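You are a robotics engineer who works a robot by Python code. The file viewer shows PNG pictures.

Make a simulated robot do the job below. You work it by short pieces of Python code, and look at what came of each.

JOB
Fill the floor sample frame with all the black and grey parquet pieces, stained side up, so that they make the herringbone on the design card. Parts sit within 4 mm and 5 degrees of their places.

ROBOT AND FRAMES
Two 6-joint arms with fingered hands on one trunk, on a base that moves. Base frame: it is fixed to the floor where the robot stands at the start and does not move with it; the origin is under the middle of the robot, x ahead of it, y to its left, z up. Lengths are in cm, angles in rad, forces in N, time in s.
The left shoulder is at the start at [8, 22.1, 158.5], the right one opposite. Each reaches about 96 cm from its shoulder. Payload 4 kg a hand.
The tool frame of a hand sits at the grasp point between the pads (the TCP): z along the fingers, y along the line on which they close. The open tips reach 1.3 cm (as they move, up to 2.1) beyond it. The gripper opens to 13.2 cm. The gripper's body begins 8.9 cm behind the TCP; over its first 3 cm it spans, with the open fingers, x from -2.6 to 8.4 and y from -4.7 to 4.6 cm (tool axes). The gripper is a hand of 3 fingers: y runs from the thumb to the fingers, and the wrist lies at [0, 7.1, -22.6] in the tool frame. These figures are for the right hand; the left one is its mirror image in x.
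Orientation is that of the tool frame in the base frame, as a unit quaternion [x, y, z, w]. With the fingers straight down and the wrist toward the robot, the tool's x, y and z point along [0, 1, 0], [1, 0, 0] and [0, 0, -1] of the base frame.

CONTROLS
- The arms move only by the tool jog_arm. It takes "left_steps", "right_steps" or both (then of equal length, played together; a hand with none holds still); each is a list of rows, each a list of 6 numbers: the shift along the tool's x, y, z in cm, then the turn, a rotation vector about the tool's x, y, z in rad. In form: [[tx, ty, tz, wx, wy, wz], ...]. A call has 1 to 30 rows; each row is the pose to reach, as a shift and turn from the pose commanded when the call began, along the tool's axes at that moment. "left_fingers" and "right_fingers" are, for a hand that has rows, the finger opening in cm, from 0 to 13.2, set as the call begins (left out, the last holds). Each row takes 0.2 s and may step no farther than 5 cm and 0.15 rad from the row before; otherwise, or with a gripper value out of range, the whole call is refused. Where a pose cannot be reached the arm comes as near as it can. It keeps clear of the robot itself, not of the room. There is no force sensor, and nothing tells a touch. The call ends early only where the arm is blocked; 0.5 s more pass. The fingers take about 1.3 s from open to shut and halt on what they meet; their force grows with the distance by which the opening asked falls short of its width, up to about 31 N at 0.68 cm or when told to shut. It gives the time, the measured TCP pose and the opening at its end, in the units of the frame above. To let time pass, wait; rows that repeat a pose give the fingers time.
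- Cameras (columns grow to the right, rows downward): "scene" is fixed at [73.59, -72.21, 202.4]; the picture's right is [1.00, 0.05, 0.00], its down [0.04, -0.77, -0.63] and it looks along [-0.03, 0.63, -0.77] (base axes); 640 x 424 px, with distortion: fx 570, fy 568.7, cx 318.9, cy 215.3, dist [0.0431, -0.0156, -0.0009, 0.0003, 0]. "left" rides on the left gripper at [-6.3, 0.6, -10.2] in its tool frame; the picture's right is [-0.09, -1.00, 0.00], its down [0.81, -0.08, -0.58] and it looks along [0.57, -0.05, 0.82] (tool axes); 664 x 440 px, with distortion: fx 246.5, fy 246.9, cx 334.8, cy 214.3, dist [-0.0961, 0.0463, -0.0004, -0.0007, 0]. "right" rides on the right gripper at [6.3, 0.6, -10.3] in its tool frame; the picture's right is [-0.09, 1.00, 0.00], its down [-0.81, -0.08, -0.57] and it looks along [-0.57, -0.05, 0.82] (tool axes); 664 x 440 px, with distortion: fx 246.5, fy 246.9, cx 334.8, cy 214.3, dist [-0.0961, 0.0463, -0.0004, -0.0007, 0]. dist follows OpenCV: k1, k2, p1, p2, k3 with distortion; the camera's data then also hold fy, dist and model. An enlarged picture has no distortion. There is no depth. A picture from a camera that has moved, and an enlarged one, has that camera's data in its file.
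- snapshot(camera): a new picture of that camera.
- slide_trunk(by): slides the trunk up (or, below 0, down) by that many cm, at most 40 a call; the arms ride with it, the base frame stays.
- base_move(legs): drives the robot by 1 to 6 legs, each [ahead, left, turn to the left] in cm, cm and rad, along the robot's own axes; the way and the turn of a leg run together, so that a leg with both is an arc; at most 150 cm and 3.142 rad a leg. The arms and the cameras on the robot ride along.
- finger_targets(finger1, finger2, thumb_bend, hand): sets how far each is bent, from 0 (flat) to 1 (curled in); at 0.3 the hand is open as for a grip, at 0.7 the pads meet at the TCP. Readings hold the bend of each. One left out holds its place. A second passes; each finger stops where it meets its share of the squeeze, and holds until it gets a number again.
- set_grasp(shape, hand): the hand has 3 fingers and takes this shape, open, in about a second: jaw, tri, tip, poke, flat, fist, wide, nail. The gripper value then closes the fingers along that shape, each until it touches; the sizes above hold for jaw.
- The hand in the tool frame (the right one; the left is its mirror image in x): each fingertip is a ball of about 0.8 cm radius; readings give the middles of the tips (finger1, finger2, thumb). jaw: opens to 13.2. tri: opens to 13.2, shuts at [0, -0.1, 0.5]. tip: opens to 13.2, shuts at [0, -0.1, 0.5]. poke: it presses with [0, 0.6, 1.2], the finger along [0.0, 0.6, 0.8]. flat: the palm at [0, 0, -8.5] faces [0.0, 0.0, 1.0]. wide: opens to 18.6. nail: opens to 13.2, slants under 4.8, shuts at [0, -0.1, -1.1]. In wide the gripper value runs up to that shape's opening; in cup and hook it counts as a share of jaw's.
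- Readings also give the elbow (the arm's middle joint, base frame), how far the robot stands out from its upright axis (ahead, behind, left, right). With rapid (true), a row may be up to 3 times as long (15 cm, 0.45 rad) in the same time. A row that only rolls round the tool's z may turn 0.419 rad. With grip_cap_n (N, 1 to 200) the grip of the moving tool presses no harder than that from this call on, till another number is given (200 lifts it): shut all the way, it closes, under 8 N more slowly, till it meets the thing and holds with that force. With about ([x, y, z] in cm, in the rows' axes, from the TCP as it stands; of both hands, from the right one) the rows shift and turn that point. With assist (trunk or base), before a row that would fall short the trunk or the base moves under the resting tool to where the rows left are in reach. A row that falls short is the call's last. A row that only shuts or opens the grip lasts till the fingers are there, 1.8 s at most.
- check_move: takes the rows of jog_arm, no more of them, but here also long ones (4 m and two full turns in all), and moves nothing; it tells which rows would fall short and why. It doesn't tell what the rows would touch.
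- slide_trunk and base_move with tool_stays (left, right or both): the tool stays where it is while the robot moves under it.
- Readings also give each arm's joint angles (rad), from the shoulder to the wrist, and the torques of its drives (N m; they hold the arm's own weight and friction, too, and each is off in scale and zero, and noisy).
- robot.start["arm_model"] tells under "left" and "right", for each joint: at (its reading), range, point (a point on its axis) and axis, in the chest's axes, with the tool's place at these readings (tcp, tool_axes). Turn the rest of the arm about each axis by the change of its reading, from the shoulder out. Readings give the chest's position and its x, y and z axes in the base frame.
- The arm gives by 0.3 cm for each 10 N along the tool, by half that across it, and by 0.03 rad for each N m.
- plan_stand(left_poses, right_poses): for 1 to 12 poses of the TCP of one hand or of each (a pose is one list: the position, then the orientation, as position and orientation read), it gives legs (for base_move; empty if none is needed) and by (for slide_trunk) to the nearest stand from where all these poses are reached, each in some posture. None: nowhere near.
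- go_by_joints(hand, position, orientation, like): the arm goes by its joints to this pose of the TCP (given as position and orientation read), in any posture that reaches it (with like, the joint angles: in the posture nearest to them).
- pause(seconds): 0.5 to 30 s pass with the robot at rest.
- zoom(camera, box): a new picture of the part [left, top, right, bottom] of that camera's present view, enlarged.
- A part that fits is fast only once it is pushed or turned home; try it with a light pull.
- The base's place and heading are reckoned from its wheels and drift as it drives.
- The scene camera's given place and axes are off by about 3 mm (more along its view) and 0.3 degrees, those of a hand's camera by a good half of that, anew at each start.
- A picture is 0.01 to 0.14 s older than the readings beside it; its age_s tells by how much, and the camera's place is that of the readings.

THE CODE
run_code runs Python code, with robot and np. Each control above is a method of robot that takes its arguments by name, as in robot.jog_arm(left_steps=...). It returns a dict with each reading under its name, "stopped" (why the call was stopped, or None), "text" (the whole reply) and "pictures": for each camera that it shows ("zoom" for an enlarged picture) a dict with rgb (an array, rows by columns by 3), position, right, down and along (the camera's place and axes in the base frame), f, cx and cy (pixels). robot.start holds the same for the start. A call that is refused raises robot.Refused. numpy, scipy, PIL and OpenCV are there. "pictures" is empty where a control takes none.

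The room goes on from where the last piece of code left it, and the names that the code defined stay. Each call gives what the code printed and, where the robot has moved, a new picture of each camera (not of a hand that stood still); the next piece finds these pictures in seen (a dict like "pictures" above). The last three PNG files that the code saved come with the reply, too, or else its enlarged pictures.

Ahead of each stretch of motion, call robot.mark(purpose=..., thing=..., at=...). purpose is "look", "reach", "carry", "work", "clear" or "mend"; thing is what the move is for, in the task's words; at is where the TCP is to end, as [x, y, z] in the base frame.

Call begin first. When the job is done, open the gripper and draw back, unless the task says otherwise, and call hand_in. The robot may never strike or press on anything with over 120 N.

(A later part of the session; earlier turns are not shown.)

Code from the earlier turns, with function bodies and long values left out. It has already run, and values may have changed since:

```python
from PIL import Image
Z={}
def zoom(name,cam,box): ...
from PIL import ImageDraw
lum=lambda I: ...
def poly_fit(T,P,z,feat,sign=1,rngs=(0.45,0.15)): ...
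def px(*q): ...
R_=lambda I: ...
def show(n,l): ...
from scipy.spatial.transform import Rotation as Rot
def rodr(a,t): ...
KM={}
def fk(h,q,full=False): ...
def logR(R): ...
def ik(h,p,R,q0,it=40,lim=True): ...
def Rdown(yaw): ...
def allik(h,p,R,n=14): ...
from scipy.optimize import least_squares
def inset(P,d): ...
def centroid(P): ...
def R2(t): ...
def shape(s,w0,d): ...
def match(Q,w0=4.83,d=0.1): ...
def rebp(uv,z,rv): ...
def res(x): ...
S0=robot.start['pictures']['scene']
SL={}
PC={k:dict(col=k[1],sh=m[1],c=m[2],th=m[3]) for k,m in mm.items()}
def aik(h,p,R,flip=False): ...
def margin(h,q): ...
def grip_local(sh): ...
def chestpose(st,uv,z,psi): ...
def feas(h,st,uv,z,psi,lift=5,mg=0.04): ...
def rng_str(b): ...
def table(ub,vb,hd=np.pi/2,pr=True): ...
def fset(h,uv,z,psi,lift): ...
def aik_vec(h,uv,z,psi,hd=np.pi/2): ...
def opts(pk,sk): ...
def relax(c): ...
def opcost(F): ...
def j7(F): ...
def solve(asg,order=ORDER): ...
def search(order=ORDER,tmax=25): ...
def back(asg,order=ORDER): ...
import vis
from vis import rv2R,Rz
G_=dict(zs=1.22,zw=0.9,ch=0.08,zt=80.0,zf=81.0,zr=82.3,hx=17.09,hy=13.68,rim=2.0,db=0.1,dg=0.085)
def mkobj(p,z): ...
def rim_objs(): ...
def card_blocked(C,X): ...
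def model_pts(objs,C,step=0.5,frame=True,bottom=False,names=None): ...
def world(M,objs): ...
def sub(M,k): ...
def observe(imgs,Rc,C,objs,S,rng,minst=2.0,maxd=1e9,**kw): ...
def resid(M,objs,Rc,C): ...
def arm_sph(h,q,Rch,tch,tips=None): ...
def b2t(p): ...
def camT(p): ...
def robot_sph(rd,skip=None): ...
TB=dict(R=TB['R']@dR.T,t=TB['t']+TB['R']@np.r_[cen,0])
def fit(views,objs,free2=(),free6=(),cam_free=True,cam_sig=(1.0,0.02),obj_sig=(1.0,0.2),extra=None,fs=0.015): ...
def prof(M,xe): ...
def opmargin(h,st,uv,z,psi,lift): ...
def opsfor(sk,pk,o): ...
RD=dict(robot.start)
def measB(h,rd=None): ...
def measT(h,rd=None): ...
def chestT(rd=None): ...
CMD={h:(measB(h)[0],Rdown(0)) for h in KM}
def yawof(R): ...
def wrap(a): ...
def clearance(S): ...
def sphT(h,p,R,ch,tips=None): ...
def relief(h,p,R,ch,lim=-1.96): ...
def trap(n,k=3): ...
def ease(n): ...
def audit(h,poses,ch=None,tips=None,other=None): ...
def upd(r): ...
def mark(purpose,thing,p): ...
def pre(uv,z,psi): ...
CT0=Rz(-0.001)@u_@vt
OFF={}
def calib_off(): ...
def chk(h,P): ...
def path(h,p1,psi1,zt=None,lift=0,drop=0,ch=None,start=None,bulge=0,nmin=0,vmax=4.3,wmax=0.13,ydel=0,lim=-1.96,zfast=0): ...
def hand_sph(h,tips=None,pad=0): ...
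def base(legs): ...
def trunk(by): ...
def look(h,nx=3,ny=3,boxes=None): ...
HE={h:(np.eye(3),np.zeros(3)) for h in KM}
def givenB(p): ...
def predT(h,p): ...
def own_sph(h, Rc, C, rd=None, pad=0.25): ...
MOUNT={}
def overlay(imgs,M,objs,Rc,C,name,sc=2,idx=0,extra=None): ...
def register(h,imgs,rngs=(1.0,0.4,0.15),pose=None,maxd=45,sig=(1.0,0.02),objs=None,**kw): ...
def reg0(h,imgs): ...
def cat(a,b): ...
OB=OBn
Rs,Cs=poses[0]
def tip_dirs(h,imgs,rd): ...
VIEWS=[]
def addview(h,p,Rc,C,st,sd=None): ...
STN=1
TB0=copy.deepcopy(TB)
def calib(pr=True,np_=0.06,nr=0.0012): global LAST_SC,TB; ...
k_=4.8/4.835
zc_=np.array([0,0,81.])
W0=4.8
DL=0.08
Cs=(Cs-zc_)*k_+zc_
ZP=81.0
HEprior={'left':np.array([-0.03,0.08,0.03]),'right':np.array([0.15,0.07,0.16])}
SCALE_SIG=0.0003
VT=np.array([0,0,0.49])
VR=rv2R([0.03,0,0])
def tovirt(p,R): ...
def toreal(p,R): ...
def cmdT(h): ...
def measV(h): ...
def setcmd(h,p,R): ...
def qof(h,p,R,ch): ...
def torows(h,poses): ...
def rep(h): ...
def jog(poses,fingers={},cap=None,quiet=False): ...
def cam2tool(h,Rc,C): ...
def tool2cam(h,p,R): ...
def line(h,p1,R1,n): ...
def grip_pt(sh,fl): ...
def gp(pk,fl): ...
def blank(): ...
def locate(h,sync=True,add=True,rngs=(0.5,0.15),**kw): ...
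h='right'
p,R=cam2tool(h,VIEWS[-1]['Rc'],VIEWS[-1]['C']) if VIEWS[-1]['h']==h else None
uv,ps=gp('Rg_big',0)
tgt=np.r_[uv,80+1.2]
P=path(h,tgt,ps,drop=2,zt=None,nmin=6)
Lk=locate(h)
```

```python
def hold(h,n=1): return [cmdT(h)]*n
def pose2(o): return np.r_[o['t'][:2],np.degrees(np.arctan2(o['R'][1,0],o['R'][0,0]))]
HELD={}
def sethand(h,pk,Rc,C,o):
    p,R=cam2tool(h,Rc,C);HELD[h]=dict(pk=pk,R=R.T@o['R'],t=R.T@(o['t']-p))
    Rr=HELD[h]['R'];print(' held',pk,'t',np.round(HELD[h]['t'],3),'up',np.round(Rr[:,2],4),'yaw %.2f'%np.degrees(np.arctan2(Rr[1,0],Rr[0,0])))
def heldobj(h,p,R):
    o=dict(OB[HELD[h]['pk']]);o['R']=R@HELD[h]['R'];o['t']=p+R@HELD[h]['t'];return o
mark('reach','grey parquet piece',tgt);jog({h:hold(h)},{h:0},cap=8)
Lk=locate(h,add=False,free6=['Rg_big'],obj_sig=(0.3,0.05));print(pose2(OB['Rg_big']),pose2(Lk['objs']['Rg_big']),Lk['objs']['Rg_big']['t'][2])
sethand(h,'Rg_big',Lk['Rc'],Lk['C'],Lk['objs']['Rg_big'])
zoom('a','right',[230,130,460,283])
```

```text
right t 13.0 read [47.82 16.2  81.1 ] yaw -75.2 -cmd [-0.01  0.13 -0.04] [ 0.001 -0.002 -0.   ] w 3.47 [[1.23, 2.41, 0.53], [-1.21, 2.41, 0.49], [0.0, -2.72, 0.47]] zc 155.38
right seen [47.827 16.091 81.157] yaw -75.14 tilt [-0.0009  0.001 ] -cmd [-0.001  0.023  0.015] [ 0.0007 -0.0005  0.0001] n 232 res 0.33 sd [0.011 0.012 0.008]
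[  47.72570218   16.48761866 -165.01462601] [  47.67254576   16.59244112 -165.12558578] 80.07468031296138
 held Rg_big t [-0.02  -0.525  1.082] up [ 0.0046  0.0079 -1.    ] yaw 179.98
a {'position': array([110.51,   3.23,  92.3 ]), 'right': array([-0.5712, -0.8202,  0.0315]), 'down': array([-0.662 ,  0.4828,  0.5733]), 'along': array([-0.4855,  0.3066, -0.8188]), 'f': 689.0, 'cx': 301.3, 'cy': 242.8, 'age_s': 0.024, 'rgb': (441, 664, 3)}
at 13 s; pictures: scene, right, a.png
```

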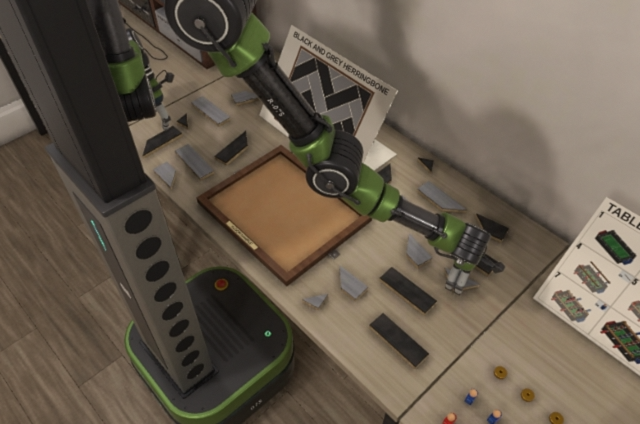

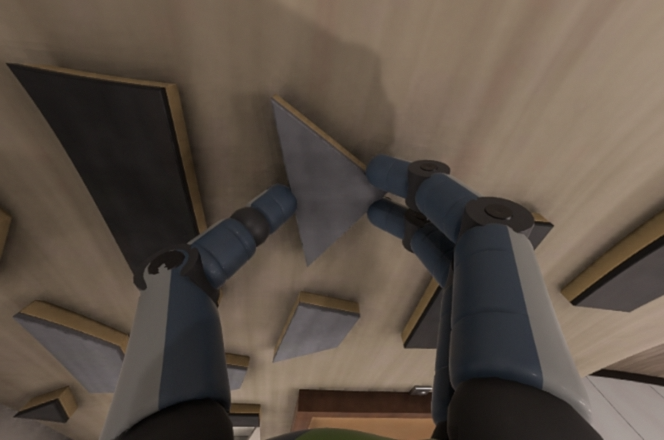

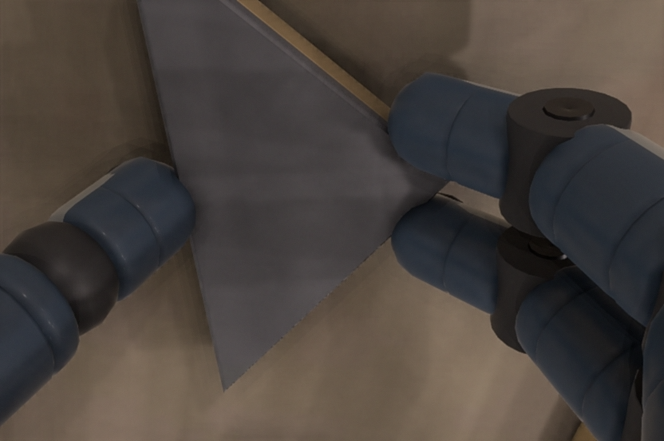

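```python
zoom('a','right',[350,150,440,245]);zoom('b','right',[240,170,320,240]);zoom('c','scene',[435,250,490,300])
pv,Rv=Lk['p'],Lk['R'];pr_,Rr_=toreal(pv,Rv)
def projT(im,Rc,C,X):
    Xc=(np.atleast_2d(X)-C)@Rc;return np.stack(vis.pix(im,Xc[:,:2]/Xc[:,2:]),-1)
tipsT=np.array(RD['right_fingertips'])@Rr_.T+pr_;print(tipsT)
o=Lk['objs']['Rg_big']
for nm,(Rc,C) in (('a',(Lk['Rc'],Lk['C'])),('b',(Lk['Rc'],Lk['C'])),('c',(Rs,Cs))):
    I=Image.fromarray(Z[nm]['rgb']).resize((Z[nm]['rgb'].shape[1]*2,Z[nm]['rgb'].shape[0]*2),Image.BICUBIC);d=ImageDraw.Draw(I)
    for t,rad in zip(tipsT,(.8,.8,.9)):
        v=t-C;L=np.linalg.norm(v);v/=L;e1=np.cross(v,[0,1,0]);e1/=np.linalg.norm(e1);e2=np.cross(v,e1);a=np.linspace(0,2*np.pi,40)[:,None]
        for x,y in projT(Z[nm],Rc,C,t+rad*(np.cos(a)*e1+np.sin(a)*e2))*2+.5: d.ellipse([x-1,y-1,x+1,y+1],fill=(255,255,0))
    q=projT(Z[nm],Rc,C,np.c_[o['poly'],[1.26]*3]@o['R'].T+o['t'])*2+.5
    for i in range(3):
        for s in np.linspace(0,1,30): x,y=q[i]*s+q[i-1]*(1-s);d.ellipse([x-1,y-1,x+1,y+1],fill=(0,255,0))
    I.save(nm+'.png')
```

```text
a {'position': array([110.51,   3.23,  92.3 ]), 'right': array([-0.5712, -0.8202,  0.0315]), 'down': array([-0.662 ,  0.4828,  0.5733]), 'along': array([-0.4855,  0.3066, -0.8188]), 'f': 1121.1, 'cx': 52.4, 'cy': 298.3, 'age_s': 0.024, 'rgb': (441, 664, 3)}
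b {'position': array([110.51,   3.23,  92.3 ]), 'right': array([-0.5712, -0.8202,  0.0315]), 'down': array([-0.662 ,  0.4828,  0.5733]), 'along': array([-0.4855,  0.3066, -0.8188]), 'f': 1530.0, 'cx': 676.5, 'cy': 278.7, 'age_s': 0.024, 'rgb': (441, 664, 3)}
c {'position': array([ 73.59, -72.21, 202.4 ]), 'right': array([0.999 , 0.0452, 0.    ]), 'down': array([ 0.035 , -0.7732, -0.6332]), 'along': array([-0.0286,  0.6326, -0.774 ]), 'f': 4813.7, 'cx': -888.7, 'cy': -292.7, 'age_s': 0.124, 'rgb': (422, 640, 3)}
[[49.63427802 14.07715237 81.18898359]
 [47.27557757 13.45274384 81.23195064]
 [47.13011502 18.71971644 81.09324147]]
at 13 s; pictures: a.png, b.png, c.png
```

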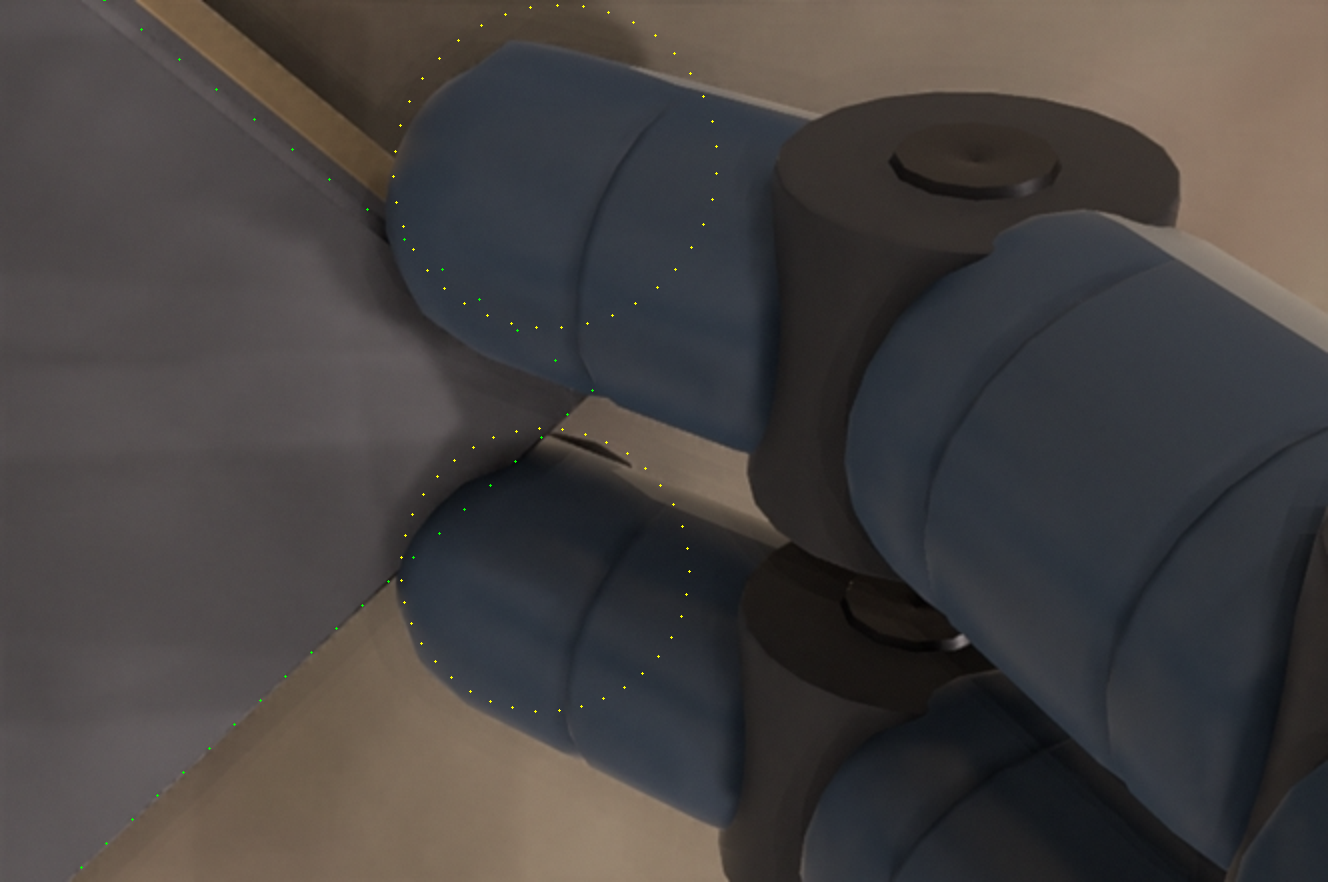

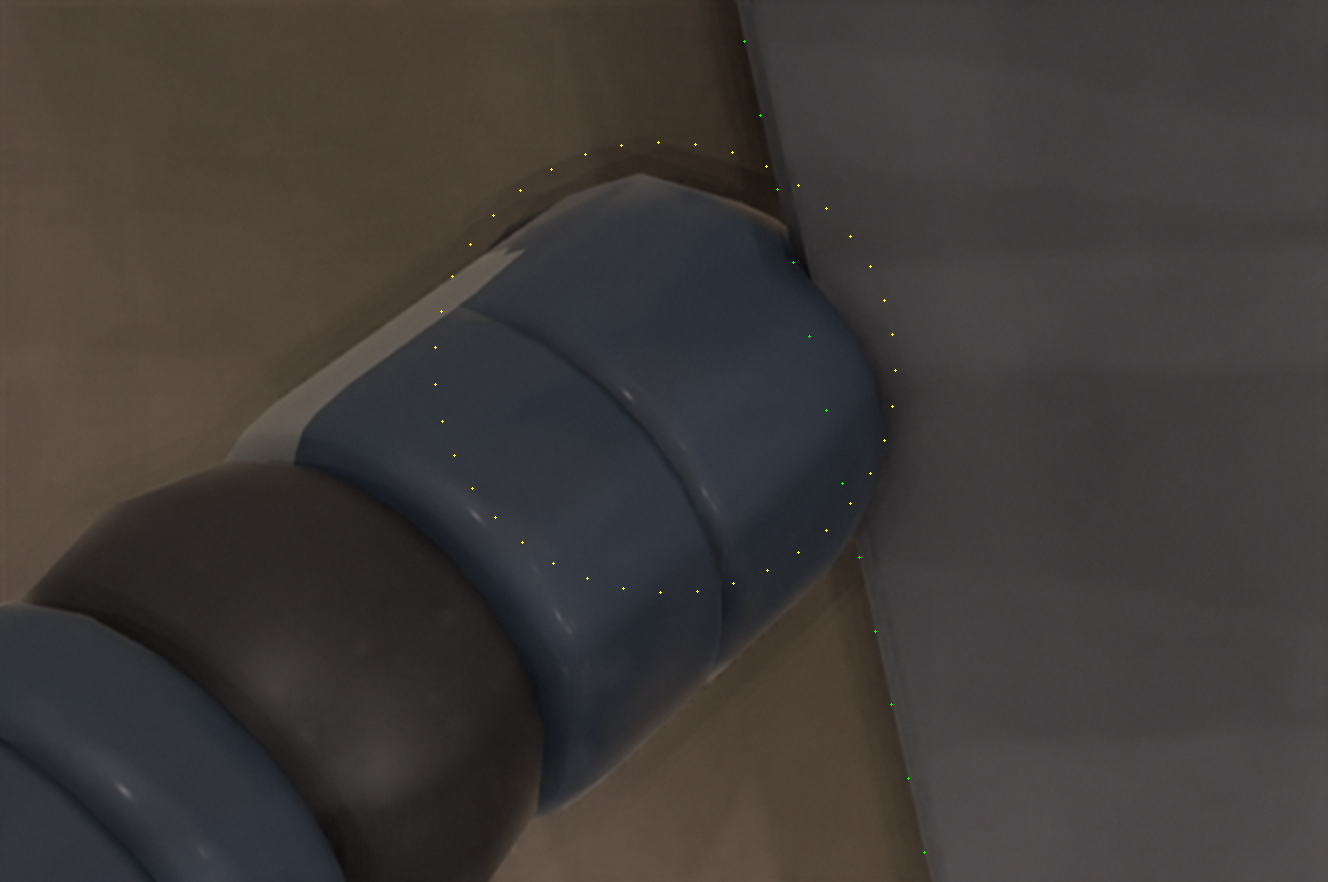

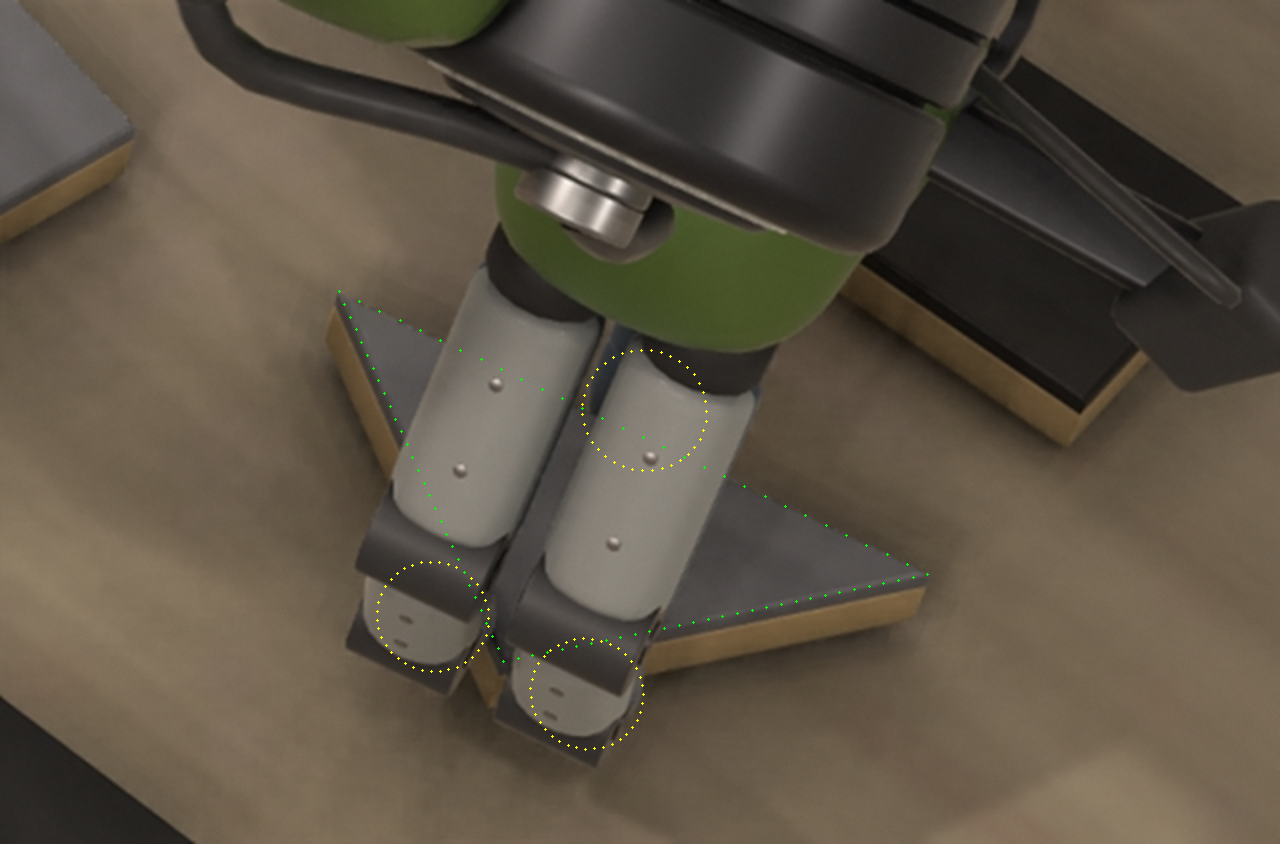

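```python
def slotpose(sk,off=(0,0),dth=0,sym=0): s=SL[sk];return s['c']+np.array(off),s['th']+dth+sym*np.pi
def toolfor(h,c,th,z):
    R=Rz(th)@HELD[h]['R'].T;return np.r_[c,z]-R@HELD[h]['t'],R
def other_sph(h):
    o='left' if h=='right' else 'right';return sphT(o,*cmdT(o),chestT(),RD[o+'_fingertips'])[0]
def best_path(h,p1,psi1,bulges=(0,-4,4,-8,8,-12,12),ydels=(0,-0.6,0.6),need=2.0,**kw):
    best=None;oth=other_sph(h)
    for b in bulges:
        for yd in ydels:
            try: P=path(h,p1,psi1,bulge=b,ydel=yd,**kw)
            except Exception: continue
            a=audit(h,P,tips=RD[h+'_fingertips'],other=oth)
            if a['mg']<0: continue
            cl=min(a[k] for k in ('card','wall','box','card2','arm'))
            c=a['n']+15*a['tilt']+0.15*abs(b)+abs(yd)+20*max(0,need-cl)+60*max(0,a['dq']-0.22)+200*max(0,0.03-a['mg'])+30*max(0,0.3-a['q3'])
            if best is None or c<best[0]: best=(c,P,a,b,yd)
            if b==0 and yd==0 and c<a['n']+1.0: break
        if best and best[0]<best[2]['n']+1.0 and best[3]==0: break
    print('path',best[2],'bulge',best[3],best[4]);return best[1]
c,th=slotpose(1,(0.6,-0.6));pt,Rt=toolfor(h,c,th,82.95)
P=best_path(h,pt,yawof(Rt),zt=85.0,lift=2,drop=0);t_=chk(h,P);print(t_)
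print([ (np.round(a,1).tolist(),round(float(np.arccos(-R[2,2])),2)) for a,R in P])
```

```text
path {'n': 33.0, 'mg': 0.02, 'dq': 0.1, 'tilt': 0.14, 'q3': 0.73, 'q2': -0.03, 'card': 6.38, 'wall': 24.48, 'box': 42.4, 'card2': 5.29, 'arm': 13.97} bulge 0 0
every row is in reach
[([47.8, 16.1, 81.7], 0.0), ([47.8, 16.1, 83.1], 0.0), ([47.3, 16.1, 84.4], 0.0), ([46.1, 15.9, 85.0], 0.0), ([44.1, 15.8, 85.0], 0.0), ([41.9, 15.6, 85.0], 0.0), ([39.7, 15.4, 85.0], 0.0), ([37.5, 15.3, 85.0], 0.0), ([35.3, 15.1, 85.0], 0.0), ([33.1, 14.9, 85.0], 0.0), ([30.9, 14.7, 85.0], 0.0), ([28.7, 14.6, 85.0], 0.0), ([26.5, 14.4, 85.0], 0.0), ([24.4, 14.2, 85.0], 0.0), ([22.2, 14.0, 85.0], 0.0), ([20.0, 13.8, 85.0], 0.0), ([17.8, 13.7, 85.0], 0.0), ([15.6, 13.5, 85.0], 0.0), ([13.4, 13.3, 85.0], 0.0), ([11.2, 13.1, 85.0], 0.02), ([9.0, 13.0, 85.0], 0.04), ([6.8, 12.8, 85.0], 0.06), ([4.6, 12.6, 85.0], 0.08), ([2.4, 12.4, 85.0], 0.1), ([0.2, 12.3, 85.0], 0.12), ([-2.0, 12.1, 85.0], 0.12), ([-4.2, 11.9, 85.0], 0.14), ([-6.4, 11.7, 85.0], 0.14), ([-8.6, 11.5, 85.0], 0.12), ([-10.8, 11.4, 85.0], 0.12), ([-12.7, 11.2, 84.8], 0.09), ([-14.0, 11.1, 84.3], 0.05), ([-14.5, 11.1, 84.0], 0.0)]
at 13 s; pictures: scene
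```

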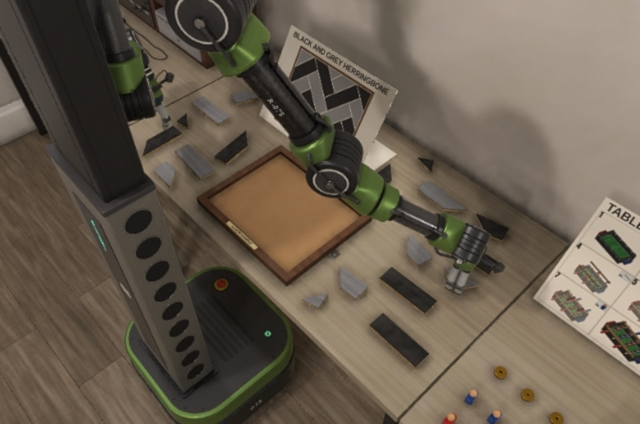

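```python
def locate_held(h,add=True,rngs=(0.5,0.15),free2=(),sig=(0.3,0.004),sync=True):
    pk=HELD[h]['pk'];imgs=look(h);Rc,C=tool2cam(h,*cmdT(h));Rp,Cp=predT(h,imgs[0])
    if np.linalg.norm(C-Cp)>0.2 or np.linalg.norm(logR(Rc@Rp.T))>0.005: Rc,C=Rp,Cp
    pc,Rc_=cmdT(h);objs=dict(OB);old=dict(HELD[h])
    for rng in rngs:
        objs[pk]=heldobj(h,*cam2tool(h,Rc,C));M=observe(imgs,Rc,C,objs,own_sph(h,Rc,C),rng,maxd=40,minst=1.5)
        k=M['nm']==pk
        _,ob,_,sdh,rh=fit([dict(M=sub(M,k),Rc=Rc,C=C)],objs,free6=[pk],cam_free=False,obj_sig=(0.2,0.04))
        p,R=cam2tool(h,Rc,C);HELD[h]=dict(pk=pk,R=R.T@ob[pk]['R'],t=R.T@(ob[pk]['t']-p))
        cams,ob2,_,sd,r=fit([dict(M=sub(M,~k),Rc=Rc,C=C)],objs,cam_sig=sig,free2=free2,obj_sig=(0.05,0.01));Rc,C=cams[0];objs=ob2
    p,R=cam2tool(h,Rc,C);objs[pk]=heldobj(h,p,R);o=objs[pk]
    print(h,'seen',np.round(p,3),'-cmd',np.round(p-pc,3),np.round(logR(R@Rc_.T),4),'n',len(r),'res %.2f'%np.median(np.abs(r)),'sd',np.round(sd[:6],4))
    print(' held t',np.round(HELD[h]['t'],3),'moved in hand',np.round(HELD[h]['t']-old['t'],3),np.round(logR(HELD[h]['R']@old['R'].T),3),'n',len(rh),'res %.2f'%np.median(np.abs(rh)),'sd',np.round(sdh,3))
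    print(' piece',np.round(pose2(o),3),'z %.3f'%o['t'][2],'up',np.round(o['R'][:2,2],4))
    if add: addview(h,imgs[0],Rc,C,STN,sd)
    if sync: setcmd(h,p,R)
    return dict(imgs=imgs,Rc=Rc,C=C,M=M,objs=objs,p=p,R=R)
p0,R0=cmdT(h);mark('carry','grey parquet piece',pt);jog({h:line(h,p0+[0,0,3.2],R0,3)})
Lk=locate_held(h);blank()
```

```text
right t 14.2 read [47.75 16.18 84.32] yaw -75.2 -cmd [-0.08  0.09 -0.03] [-0.    -0.001 -0.001] w 3.47 [[1.23, 2.41, 0.53], [-1.21, 2.41, 0.49], [0.0, -2.72, 0.47]] zc 155.38
right seen [47.789 16.08  84.399] -cmd [-0.039 -0.012  0.042] [ 0.0003 -0.0004 -0.0007] n 229 res 0.37 sd [0.0123 0.012  0.007  0.0003 0.0004 0.0005]
 held t [-0.02  -0.533  1.084] moved in hand [ 0.    -0.008  0.003] [0.008 0.    0.   ] n 34 res 0.11 sd [0.036 0.022 0.065 0.031 0.014 0.005]
 piece [  47.633   16.589 -165.166] z 83.314 up [ 0.0087 -0.0132]
at 14 s; pictures: scene, right
```

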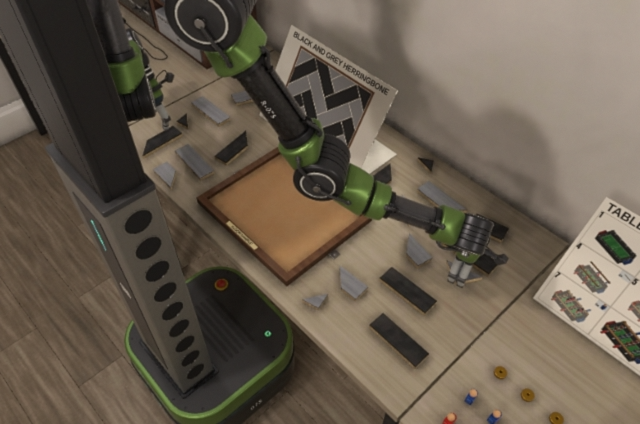

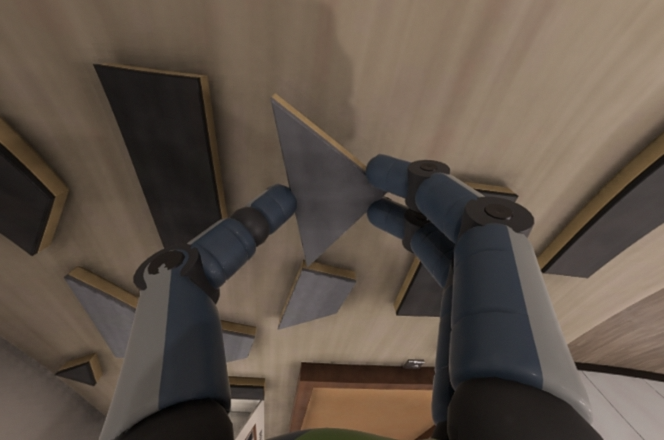

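```python
HELD[h]['R']=rv2R(0.5*np.cross(HELD[h]['R'][:,2],[0,0,-1]))@HELD[h]['R']
def level(h,c,th,z):
    # tool upright, so that the piece lands on (c,th) with its origin at height z
    Rr=HELD[h]['R'];R0=Rdown(0);a=R0@Rr;R=Rdown(th-np.arctan2(a[1,0]-a[0,1],a[0,0]+a[1,1]));return np.r_[c,z]-R@HELD[h]['t'],R
c,th=slotpose(1,(0.6,-0.6));pt,Rt=level(h,c,th,82.95)
P=best_path(h,pt,yawof(Rt),zt=85.0,wmax=0.14);t_=chk(h,P);print(t_)
if t_=='every row is in reach':
    mark('carry','grey parquet piece',pt);jog({h:P});Lk=locate_held(h);overlay(Lk['imgs'],Lk['M'],Lk['objs'],Lk['Rc'],Lk['C'],'ov');calib(4)
```

```text
path {'n': 29.0, 'mg': 0.02, 'dq': 0.09, 'tilt': 0.14, 'q3': 0.94, 'q2': -0.04, 'card': 6.4, 'wall': 24.43, 'box': 42.38, 'card2': 5.91, 'arm': 13.96} bulge 0 0
every row is in reach
right t 21.2 read [-14.52  11.06  83.87] yaw 135.2 -cmd [-0.02 -0.01 -0.16] [-0.004 -0.002  0.003] w 3.42 [[1.23, 2.41, 0.53], [-1.21, 2.41, 0.49], [0.05, -2.67, 0.45]] zc 155.32
right seen [-14.548  11.142  83.79 ] -cmd [-0.05   0.065 -0.244] [-0.0028 -0.0023  0.001 ] n 97 res 0.38 sd [0.022  0.0444 0.0635 0.0008 0.0018 0.0014]
 held t [-0.008 -0.52   1.081] moved in hand [ 0.012  0.013 -0.004] [0.012 0.002 0.   ] n 34 res 0.17 sd [0.029 0.032 0.067 0.031 0.013 0.005]
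 piece [-14.172  10.777  45.039] z 82.712 up [-0.0165  0.0165]
HE {'left': ([0.045, 0.083, 0.066], [0.0018, -0.0004, -0.0012]), 'right': ([-0.137, 0.067, 0.3], [0.0017, -0.0013, -0.0016])} dz 0.387 sc 1.0 st [ 0.198  0.222  0.001  0.482  0.246 -0.006]
  right 1 [55. 16. 98.] [-0.073  0.029 -0.025] [ 0.0006 -0.0004  0.0002]
  right 1 [54. 17. 92.] [0.021 0.021 0.01 ] [ 0.001   0.0001 -0.    ]
  right 1 [54. 17. 95.] [-0.014 -0.024  0.004] [0.0003 0.0009 0.0001]
  right 1 [-19.   7.  94.] [0.03  0.032 0.081] [0.0004 0.0001 0.0003]
at 21 s; pictures: scene, right, ov.png
```

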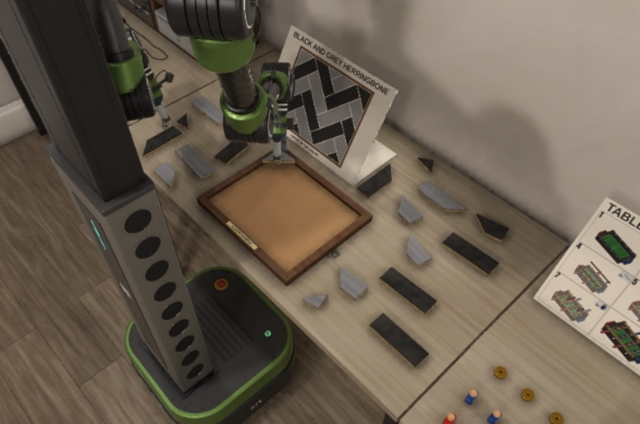

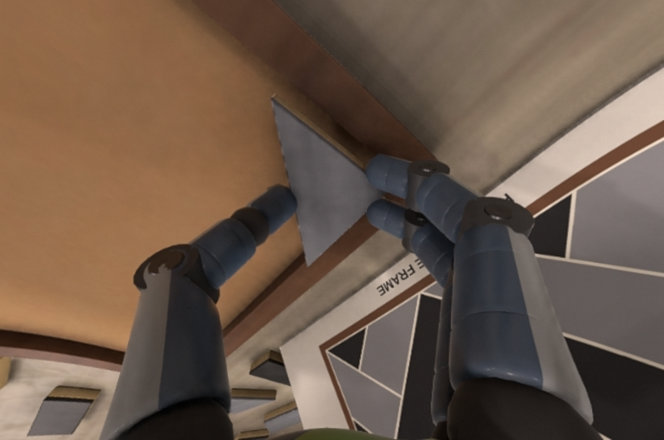

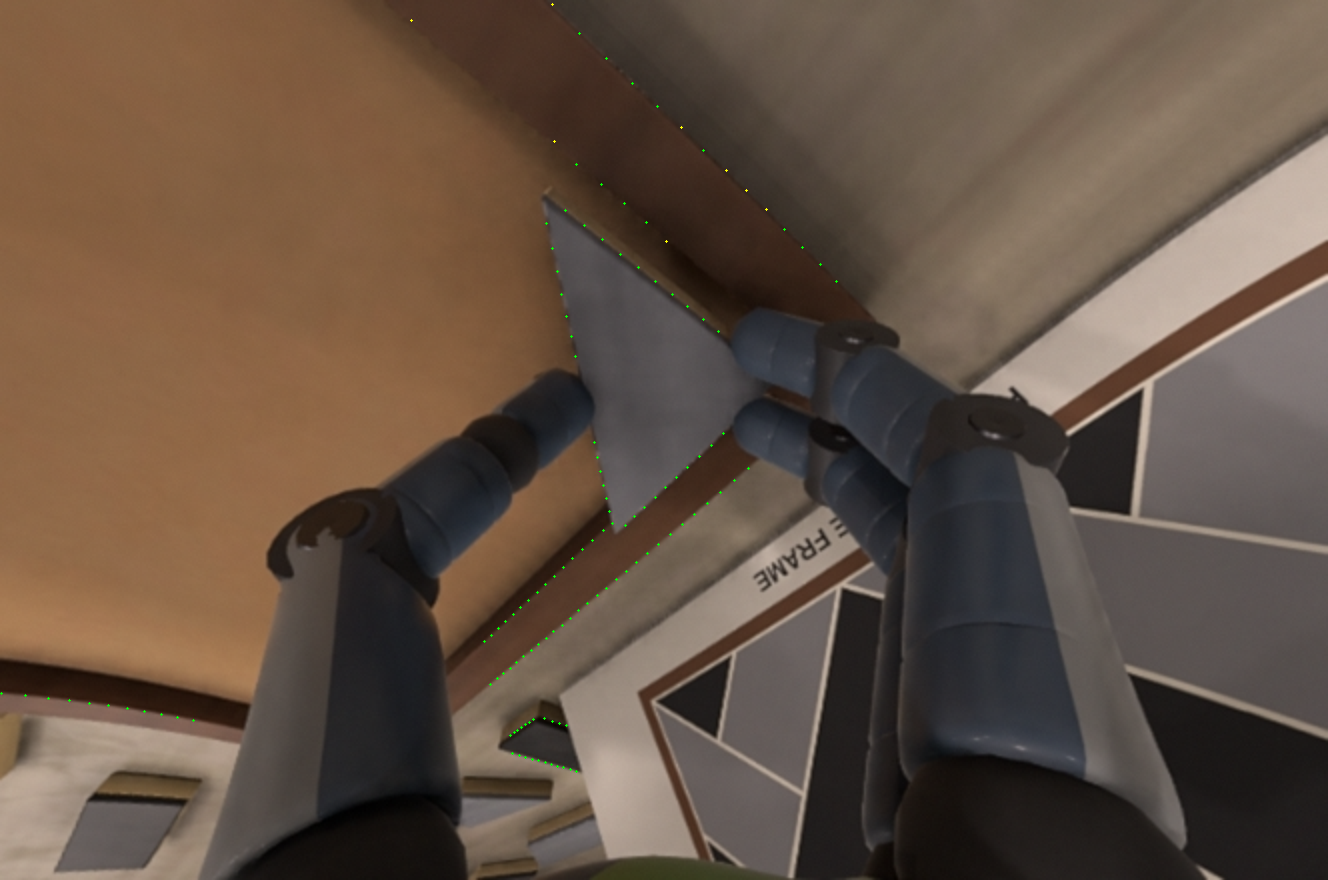

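```python
vis.FEAT['f']=np.array([.25,.5,.25])
def scene_imgs(pts,mg=3.0,w=107,h=71):
    im=dict(f=570.,fy=568.7,cx=318.9,cy=215.3,dist=S0['dist']);pts=np.atleast_2d(pts)
    q=projT(im,Rs,Cs,np.vstack([pts+d for d in ([mg,0,0],[-mg,0,0],[0,mg,0],[0,-mg,0])]));lo,hi=q.min(0),q.max(0)
    nx=int(np.ceil(max(hi[0]-lo[0]-w,0)/(w-10)))+1;ny=int(np.ceil(max(hi[1]-lo[1]-h,0)/(h-10)))+1
    xs=np.linspace(lo[0],hi[0]-w,nx) if nx>1 else [(lo[0]+hi[0]-w)/2];ys=np.linspace(lo[1],hi[1]-h,ny) if ny>1 else [(lo[1]+hi[1]-h)/2]
    return [robot.zoom(camera='scene',box=[int(x),int(y),int(x)+w,int(y)+h])['pictures']['zoom'] for x in xs for y in ys]
def robot_sph2(pad=0.4,over={}):
    out=[]
    for h in KM:
        p,R=over.get(h) or cmdT(h);S=sphT(h,p,R,chestT(),RD[h+'_fingertips'])[0];pr,Rr=toreal(p,R)
        H=hand_sph(h,RD[h+'_fingertips']);H[:,:3]=H[:,:3]@Rr.T+pr;S[:len(H)]=H;S[:,3]+=pad;S[5:len(H),3]-=pad-0.1;S[4,3]+=0.8;out.append(S)
    ch=chestT();out.append([np.r_[ch[1]+ch[0]@[-13,0,dz],15] for dz in range(-120,30,10)]+[np.r_[ch[1]+ch[0]@[0,dy,5],14] for dy in (-12,0,12)])
    return np.vstack(out)
def readpose(h,p):
    a=cam2tool(h,*predT(h,p));b=measV(h);return (a[0]+b[0])/2,rv2R(logR(b[1]@a[1].T)/2)@a[1]
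def fuse(h,held=True,free2=(),scene=True,rngs=(0.45,0.14),add=True,sync=True,hsig=(0.1,0.1,0.04,0.012,0.012,0.04),nsig=(0.05,0.01),rsig=(0.09,0.0018),imgs=None,tag='',roi=None):
    imgs=imgs or look(h);p0,R0=readpose(h,imgs[0]);pc,Rc_=cmdT(h);pk=HELD[h]['pk'] if held else None;H0=dict(HELD[h]) if held else None;free2=list(free2)
    if not isinstance(nsig,dict): nsig={n:nsig for n in free2}
    def un(x):
        R=rv2R(x[3:6])@R0;p=p0+x[:3];ob=dict(OB);i=6;H=None
        if held:
            H=dict(pk=pk,t=H0['t']+x[6:9],R=rv2R(x[9:12])@H0['R']);o=dict(OB[pk]);o['R']=R@H['R'];o['t']=p+R@H['t'];ob[pk]=o;i=12
        for n in free2:
            o=dict(OB[n]);o['t']=o['t']+np.r_[x[i:i+2],0];o['R']=Rz(x[i+2])@o['R'];ob[n]=o;i+=3
        return p,R,ob,H
    sig=np.concatenate([np.repeat(rsig,3)]+([hsig] if held else [])+[[nsig[n][0]]*2+[nsig[n][1]] for n in free2]);x=np.zeros(len(sig));p,R,ob,H=un(x)
    want=([pk] if held else [])+free2;simgs=None
    if scene and want:
        pts=np.vstack([np.c_[ob[n]['poly'],np.ones(len(ob[n]['poly']))]@ob[n]['R'].T+ob[n]['t'] for n in want]);simgs=scene_imgs(pts,1.0)
    for rng in rngs:
        Rc,C=tool2cam(h,p,R);S=own_sph(h,Rc,C,pad=0.12);oh=sphT('left' if h=='right' else 'right',*cmdT('left' if h=='right' else 'right'),chestT())[0];S=np.vstack([S,oh])
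        near=[n for n in ob if np.linalg.norm(ob[n]['t']-C)<24]
        M=observe(imgs,Rc,C,ob,S,rng,maxd=24,minst=1.0,step=0.25,names=near);Mf=observe(imgs,Rc,C,ob,S,rng*1.3,maxd=60,minst=1.5,step=0.7)
        if Mf is not None: Mf=sub(Mf,np.linalg.norm(world(Mf,ob)[0]-C,axis=1)>24);M=cat(M,Mf) if M is not None else Mf
        Ms=observe(simgs,Rs,Cs,ob,robot_sph2(over={h:(p,R)}),rng,minst=2.0,step=0.25,names=want,frame=False) if simgs else None
        if Ms is not None and len(Ms['nm'])<6: Ms=None
        w1=1/np.sqrt(0.01**2+(0.35/(M['fe']*M['g']))**2+(0.0004*np.linalg.norm(world(M,ob)[0]-C,axis=1))**2);w2=None if Ms is None else 1/np.sqrt(0.02**2+(0.35/(Ms['fe']*Ms['g']))**2)
        def f(x):
            p,R,ob,H=un(x);r=resid(M,ob,*tool2cam(h,p,R))*w1
            return r if Ms is None else np.r_[r,resid(Ms,ob,Rs,Cs)*w2]
        for it in range(8):
            r=f(x)
            if it<2: J=np.stack([(f(x+1e-4*np.eye(len(x))[j])-r)/1e-4 for j in range(len(x))],1)
            sc=max(1.0,rng*60/(1+it)**1.7);w=1/(1+(r/sc)**2);Hh=J.T@(J*w[:,None])/9+np.diag(1/sig**2);x=x-np.linalg.solve(Hh,J.T@(w*r)/9+x/sig**2)
        p,R,ob,H=un(x)
    r=f(x);cov=np.linalg.inv(Hh);sd=np.sqrt(np.diag(cov));Rc,C=tool2cam(h,p,R);n1=len(w1)
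    print(h,tag,'tool',np.round(p,2),'-cmd',np.round(p-pc,2),np.round(logR(R@Rc_.T),3),'-read',np.round(x[:3],2),'sd',np.round(sd[:3],3),'n',n1,'res %.2f'%np.median(np.abs(r[:n1])),'scene',len(r)-n1,'%.2f'%np.median(np.abs(r[n1:])) if Ms is not None else '')
    if held:
        HELD[h]=H;o=ob[pk];Jp=np.stack([(un(x+1e-4*np.eye(len(x))[j])[2][pk]['t']-o['t'])/1e-4 for j in range(len(x))],1)
        print('  held',np.round(H['t'],2),'slip',np.round(x[6:9],2),np.round(x[9:12],3),'| piece',np.round(pose2(o),3),'z %.2f'%o['t'][2],'up',np.round(o['R'][:2,2],3),'sd',np.round(np.sqrt(np.diag(Jp@cov@Jp.T)),3))
    for j,n in enumerate(free2):
        i=(12 if held else 6)+3*j;OB[n]=ob[n];print('  ',n,WHERE.get(n,''),'moved',np.round(x[i:i+2],3),'%.2f'%np.degrees(x[i+2]),'sd',np.round(sd[i:i+2],3),offstr(n),'n',int((M['nm']==n).sum()),0 if Ms is None else int((Ms['nm']==n).sum()))
    if add: addview(h,imgs[0],Rc,C,STN,sd)
    if sync: setcmd(h,p,R)
    return dict(imgs=imgs,Rc=Rc,C=C,M=M,objs=ob,p=p,R=R,Ms=Ms,simgs=simgs)
WHERE={}
def offs(n):
    s=SL[WHERE[n]];q=pose2(OB[n]);a=wrap(np.radians(q[2])-s['th'])
    if s['sh']=='rect': a=wrap(2*a)/2
    return np.r_[q[:2]-s['c'],np.degrees(a)]
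def offstr(n): return 'OFF '+str(np.round(offs(n),2)) if n in WHERE else ''
HELD[h]['R']=rv2R(np.cross(HELD[h]['R'][:,2],[0,0,-1]))@HELD[h]['R'];HELD[h]['t'][2]=1.1
Lk=fuse(h);overlay(Lk['simgs'],Lk['Ms'],Lk['objs'],Rs,Cs,'ov',sc=1)
```

```text
right  tool [-14.59  11.09  83.81] -cmd [-0.1  -0.07 -0.01] [-0.     0.001 -0.   ] -read [-0.05  0.02  0.  ] sd [0.006 0.016 0.023] n 313 res 0.27 scene 58 0.37
  held [-0.06 -0.5   1.09] slip [-0.05  0.02 -0.01] [ 0.002  0.002 -0.   ] | piece [-14.193  10.775  45.053] z 82.72 up [-0.002  0.006] sd [0.015 0.017 0.02 ]
at 21 s; pictures: ov.png
```

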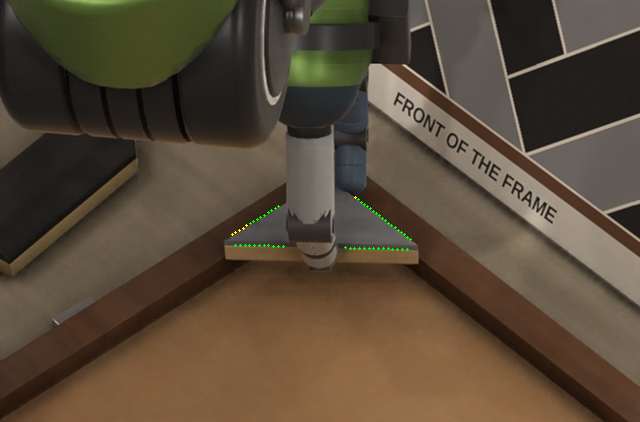

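```python
def to_piece(h,c,th,zv):
    pt,Rt=level(h,c,th,0);pt[2]=zv;return pt,Rt
c,th=slotpose(1,(0.12,-0.12));pt,Rt=to_piece(h,c,th,83.1)
mark('carry','grey parquet piece',pt);jog({h:line(h,pt,Rt,3)});Lk=fuse(h);print(RD['right_joint torques']);blank()
```

```text
right t 22.4 read [-14.87  11.28  83.07] yaw 135.1 -cmd [ 0.12 -0.22 -0.03] [ 0.    -0.     0.001] w 3.42 [[1.23, 2.41, 0.53], [-1.21, 2.41, 0.49], [0.05, -2.67, 0.45]] zc 155.32
right  tool [-14.9  11.4  83.1] -cmd [ 0.08 -0.1  -0.  ] [-0.002 -0.001  0.001] -read [-0.07  0.09  0.05] sd [0.007 0.016 0.023] n 280 res 0.30 scene 58 0.23
  held [-0.06 -0.5   1.08] slip [-0.   -0.   -0.02] [ 0.007 -0.001 -0.   ] | piece [-14.504  11.09   45.046] z 82.02 up [-0.007  0.009] sd [0.014 0.017 0.019]
[0.38, 14.69, -0.23, 6.23, 0.37, -0.65, 0.11]
at 22 s; pictures: scene, right
```

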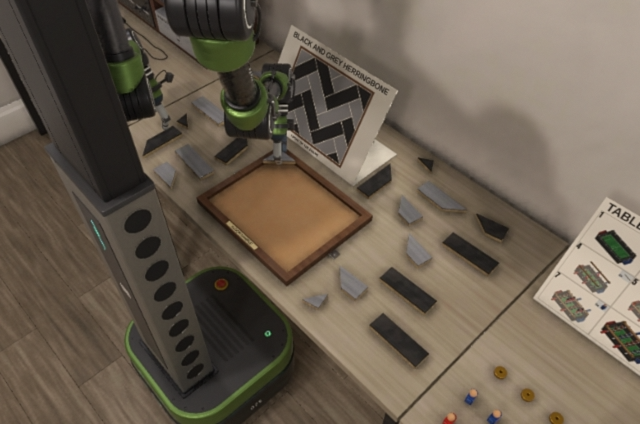

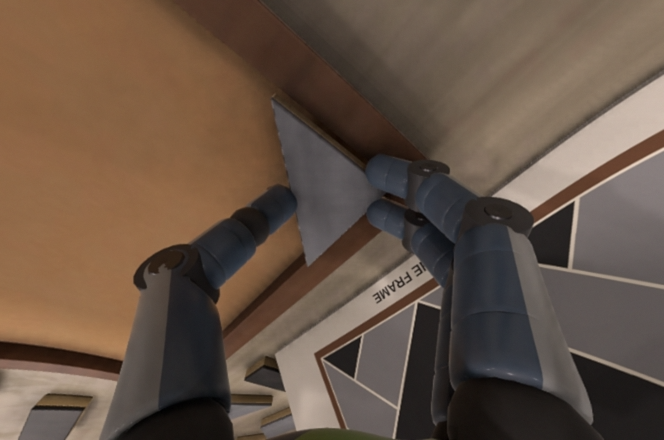

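```python
c,th=slotpose(1,(-0.07,0.06));pt,Rt=to_piece(h,c,th,82.85)
mark('carry','grey parquet piece',pt);jog({h:line(h,pt,Rt,2)});Lk=fuse(h);print(c,RD['right_joint torques']);zoom('a','right',[230,130,460,283])
```

```text
right t 23.1 read [-14.91  11.74  82.91] yaw 135.2 -cmd [0.27 0.06 0.06] [ 0.007 -0.002  0.003] w 3.47 [[1.23, 2.41, 0.53], [-1.21, 2.41, 0.49], [-0.05, -2.67, 0.38]] zc 155.33
right  tool [-15.1   11.7   82.91] -cmd [0.08 0.02 0.06] [ 0.008 -0.002  0.001] -read [-0.06 -0.02 -0.02] sd [0.007 0.016 0.024] n 271 res 0.25 scene 58 0.52
  held [-0.07 -0.54  1.1 ] slip [-0.01 -0.04  0.03] [-0.004  0.001  0.001] | piece [-14.668  11.38   45.03 ] z 81.80 up [-0.004 -0.003] sd [0.014 0.017 0.02 ]
[-14.77782105  11.3737085 ] [0.33, 15.09, -0.2, 6.28, 0.31, -0.15, 0.18]
a {'position': array([50.82, 47.68, 94.05]), 'right': array([0.0824, 0.996 , 0.035 ]), 'down': array([ 0.8116, -0.0874,  0.5777]), 'along': array([ 0.5785, -0.0193, -0.8155]), 'f': 689.0, 'cx': 301.3, 'cy': 242.8, 'age_s': 0.023, 'rgb': (441, 664, 3)}
at 23 s; pictures: scene, right, a.png
```

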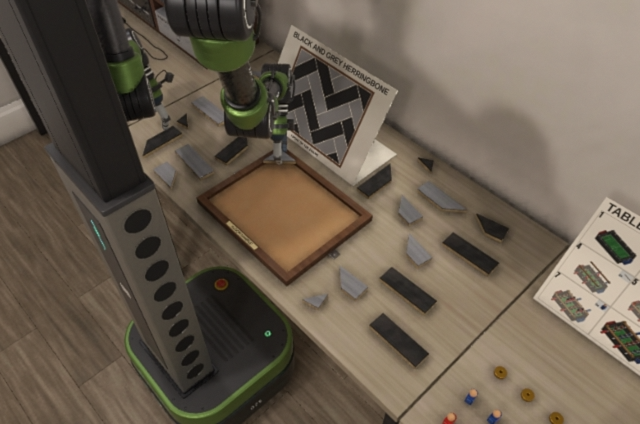

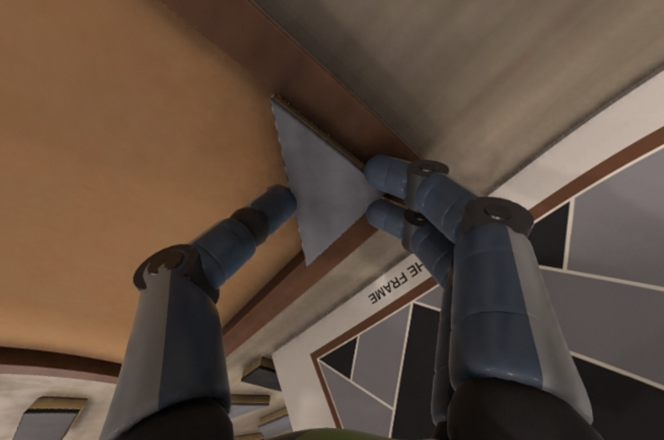

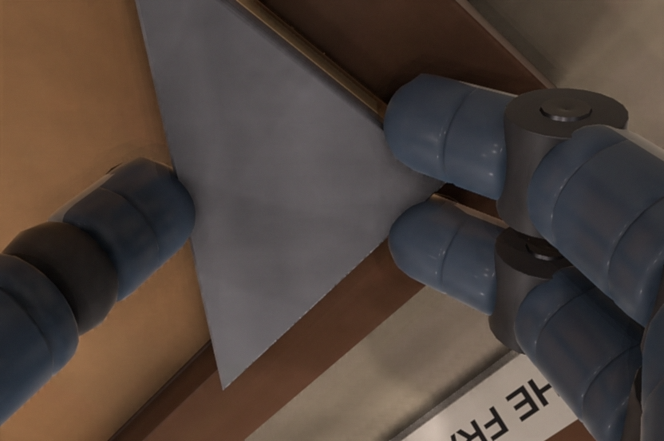

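```python
def release(h,sk,width,**kw):
    pk=HELD[h]['pk'];o=heldobj(h,*cmdT(h));th=np.radians(pose2(o)[2]);mark('clear',THING(pk),cmdT(h)[0])
    jog({h:hold(h)},{h:width});o['R']=Rz(th);o['t']=np.r_[o['t'][:2],ZP];OB[pk]=o;WHERE[pk]=sk;HELD.pop(h)
THING=lambda pk:('grey' if pk[1]=='g' else 'black')+' parquet piece'
release(h,1,4.4);Lk=fuse(h,held=False,free2=['Rg_big'],nsig=(0.2,0.04));zoom('a','right',[230,80,460,283]);zoom('b','scene',[245,135,315,185])
```

```text
right t 24.3 read [-14.98  11.83  82.8 ] yaw 134.9 -cmd [ 0.13  0.12 -0.1 ] [ 0.002 -0.002 -0.002] w 4.3 [[1.22, 2.98, 0.51], [-1.14, 2.93, 0.55], [0.07, -2.96, 0.35]] zc 155.32
right  tool [-15.14  11.8   82.86] -cmd [-0.04  0.1  -0.05] [ 0.002  0.001 -0.001] -read [-0.1   0.01  0.04] sd [0.008 0.018 0.027] n 234 res 0.35 scene 0 
   Rg_big 1 moved [ 0.012 -0.012] -0.54 sd [0.143 0.141] OFF [ 0.05  0.05 -0.51] n 33 0
a {'position': array([50.89, 47.64, 93.94]), 'right': array([0.0803, 0.9961, 0.0368]), 'down': array([ 0.8114, -0.0867,  0.5781]), 'along': array([ 0.5789, -0.0165, -0.8152]), 'f': 515.9, 'cx': 308.8, 'cy': 292.5, 'age_s': 0.019, 'rgb': (441, 664, 3)}
b {'position': array([ 73.59, -72.21, 202.4 ]), 'right': array([0.999 , 0.0452, 0.    ]), 'down': array([ 0.035 , -0.7732, -0.6332]), 'along': array([-0.0286,  0.6326, -0.774 ]), 'f': 4805.8, 'cx': 647.6, 'cy': 678.0, 'age_s': 0.119, 'rgb': (422, 640, 3)}
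at 24 s; pictures: scene, right, a.png, b.png
```

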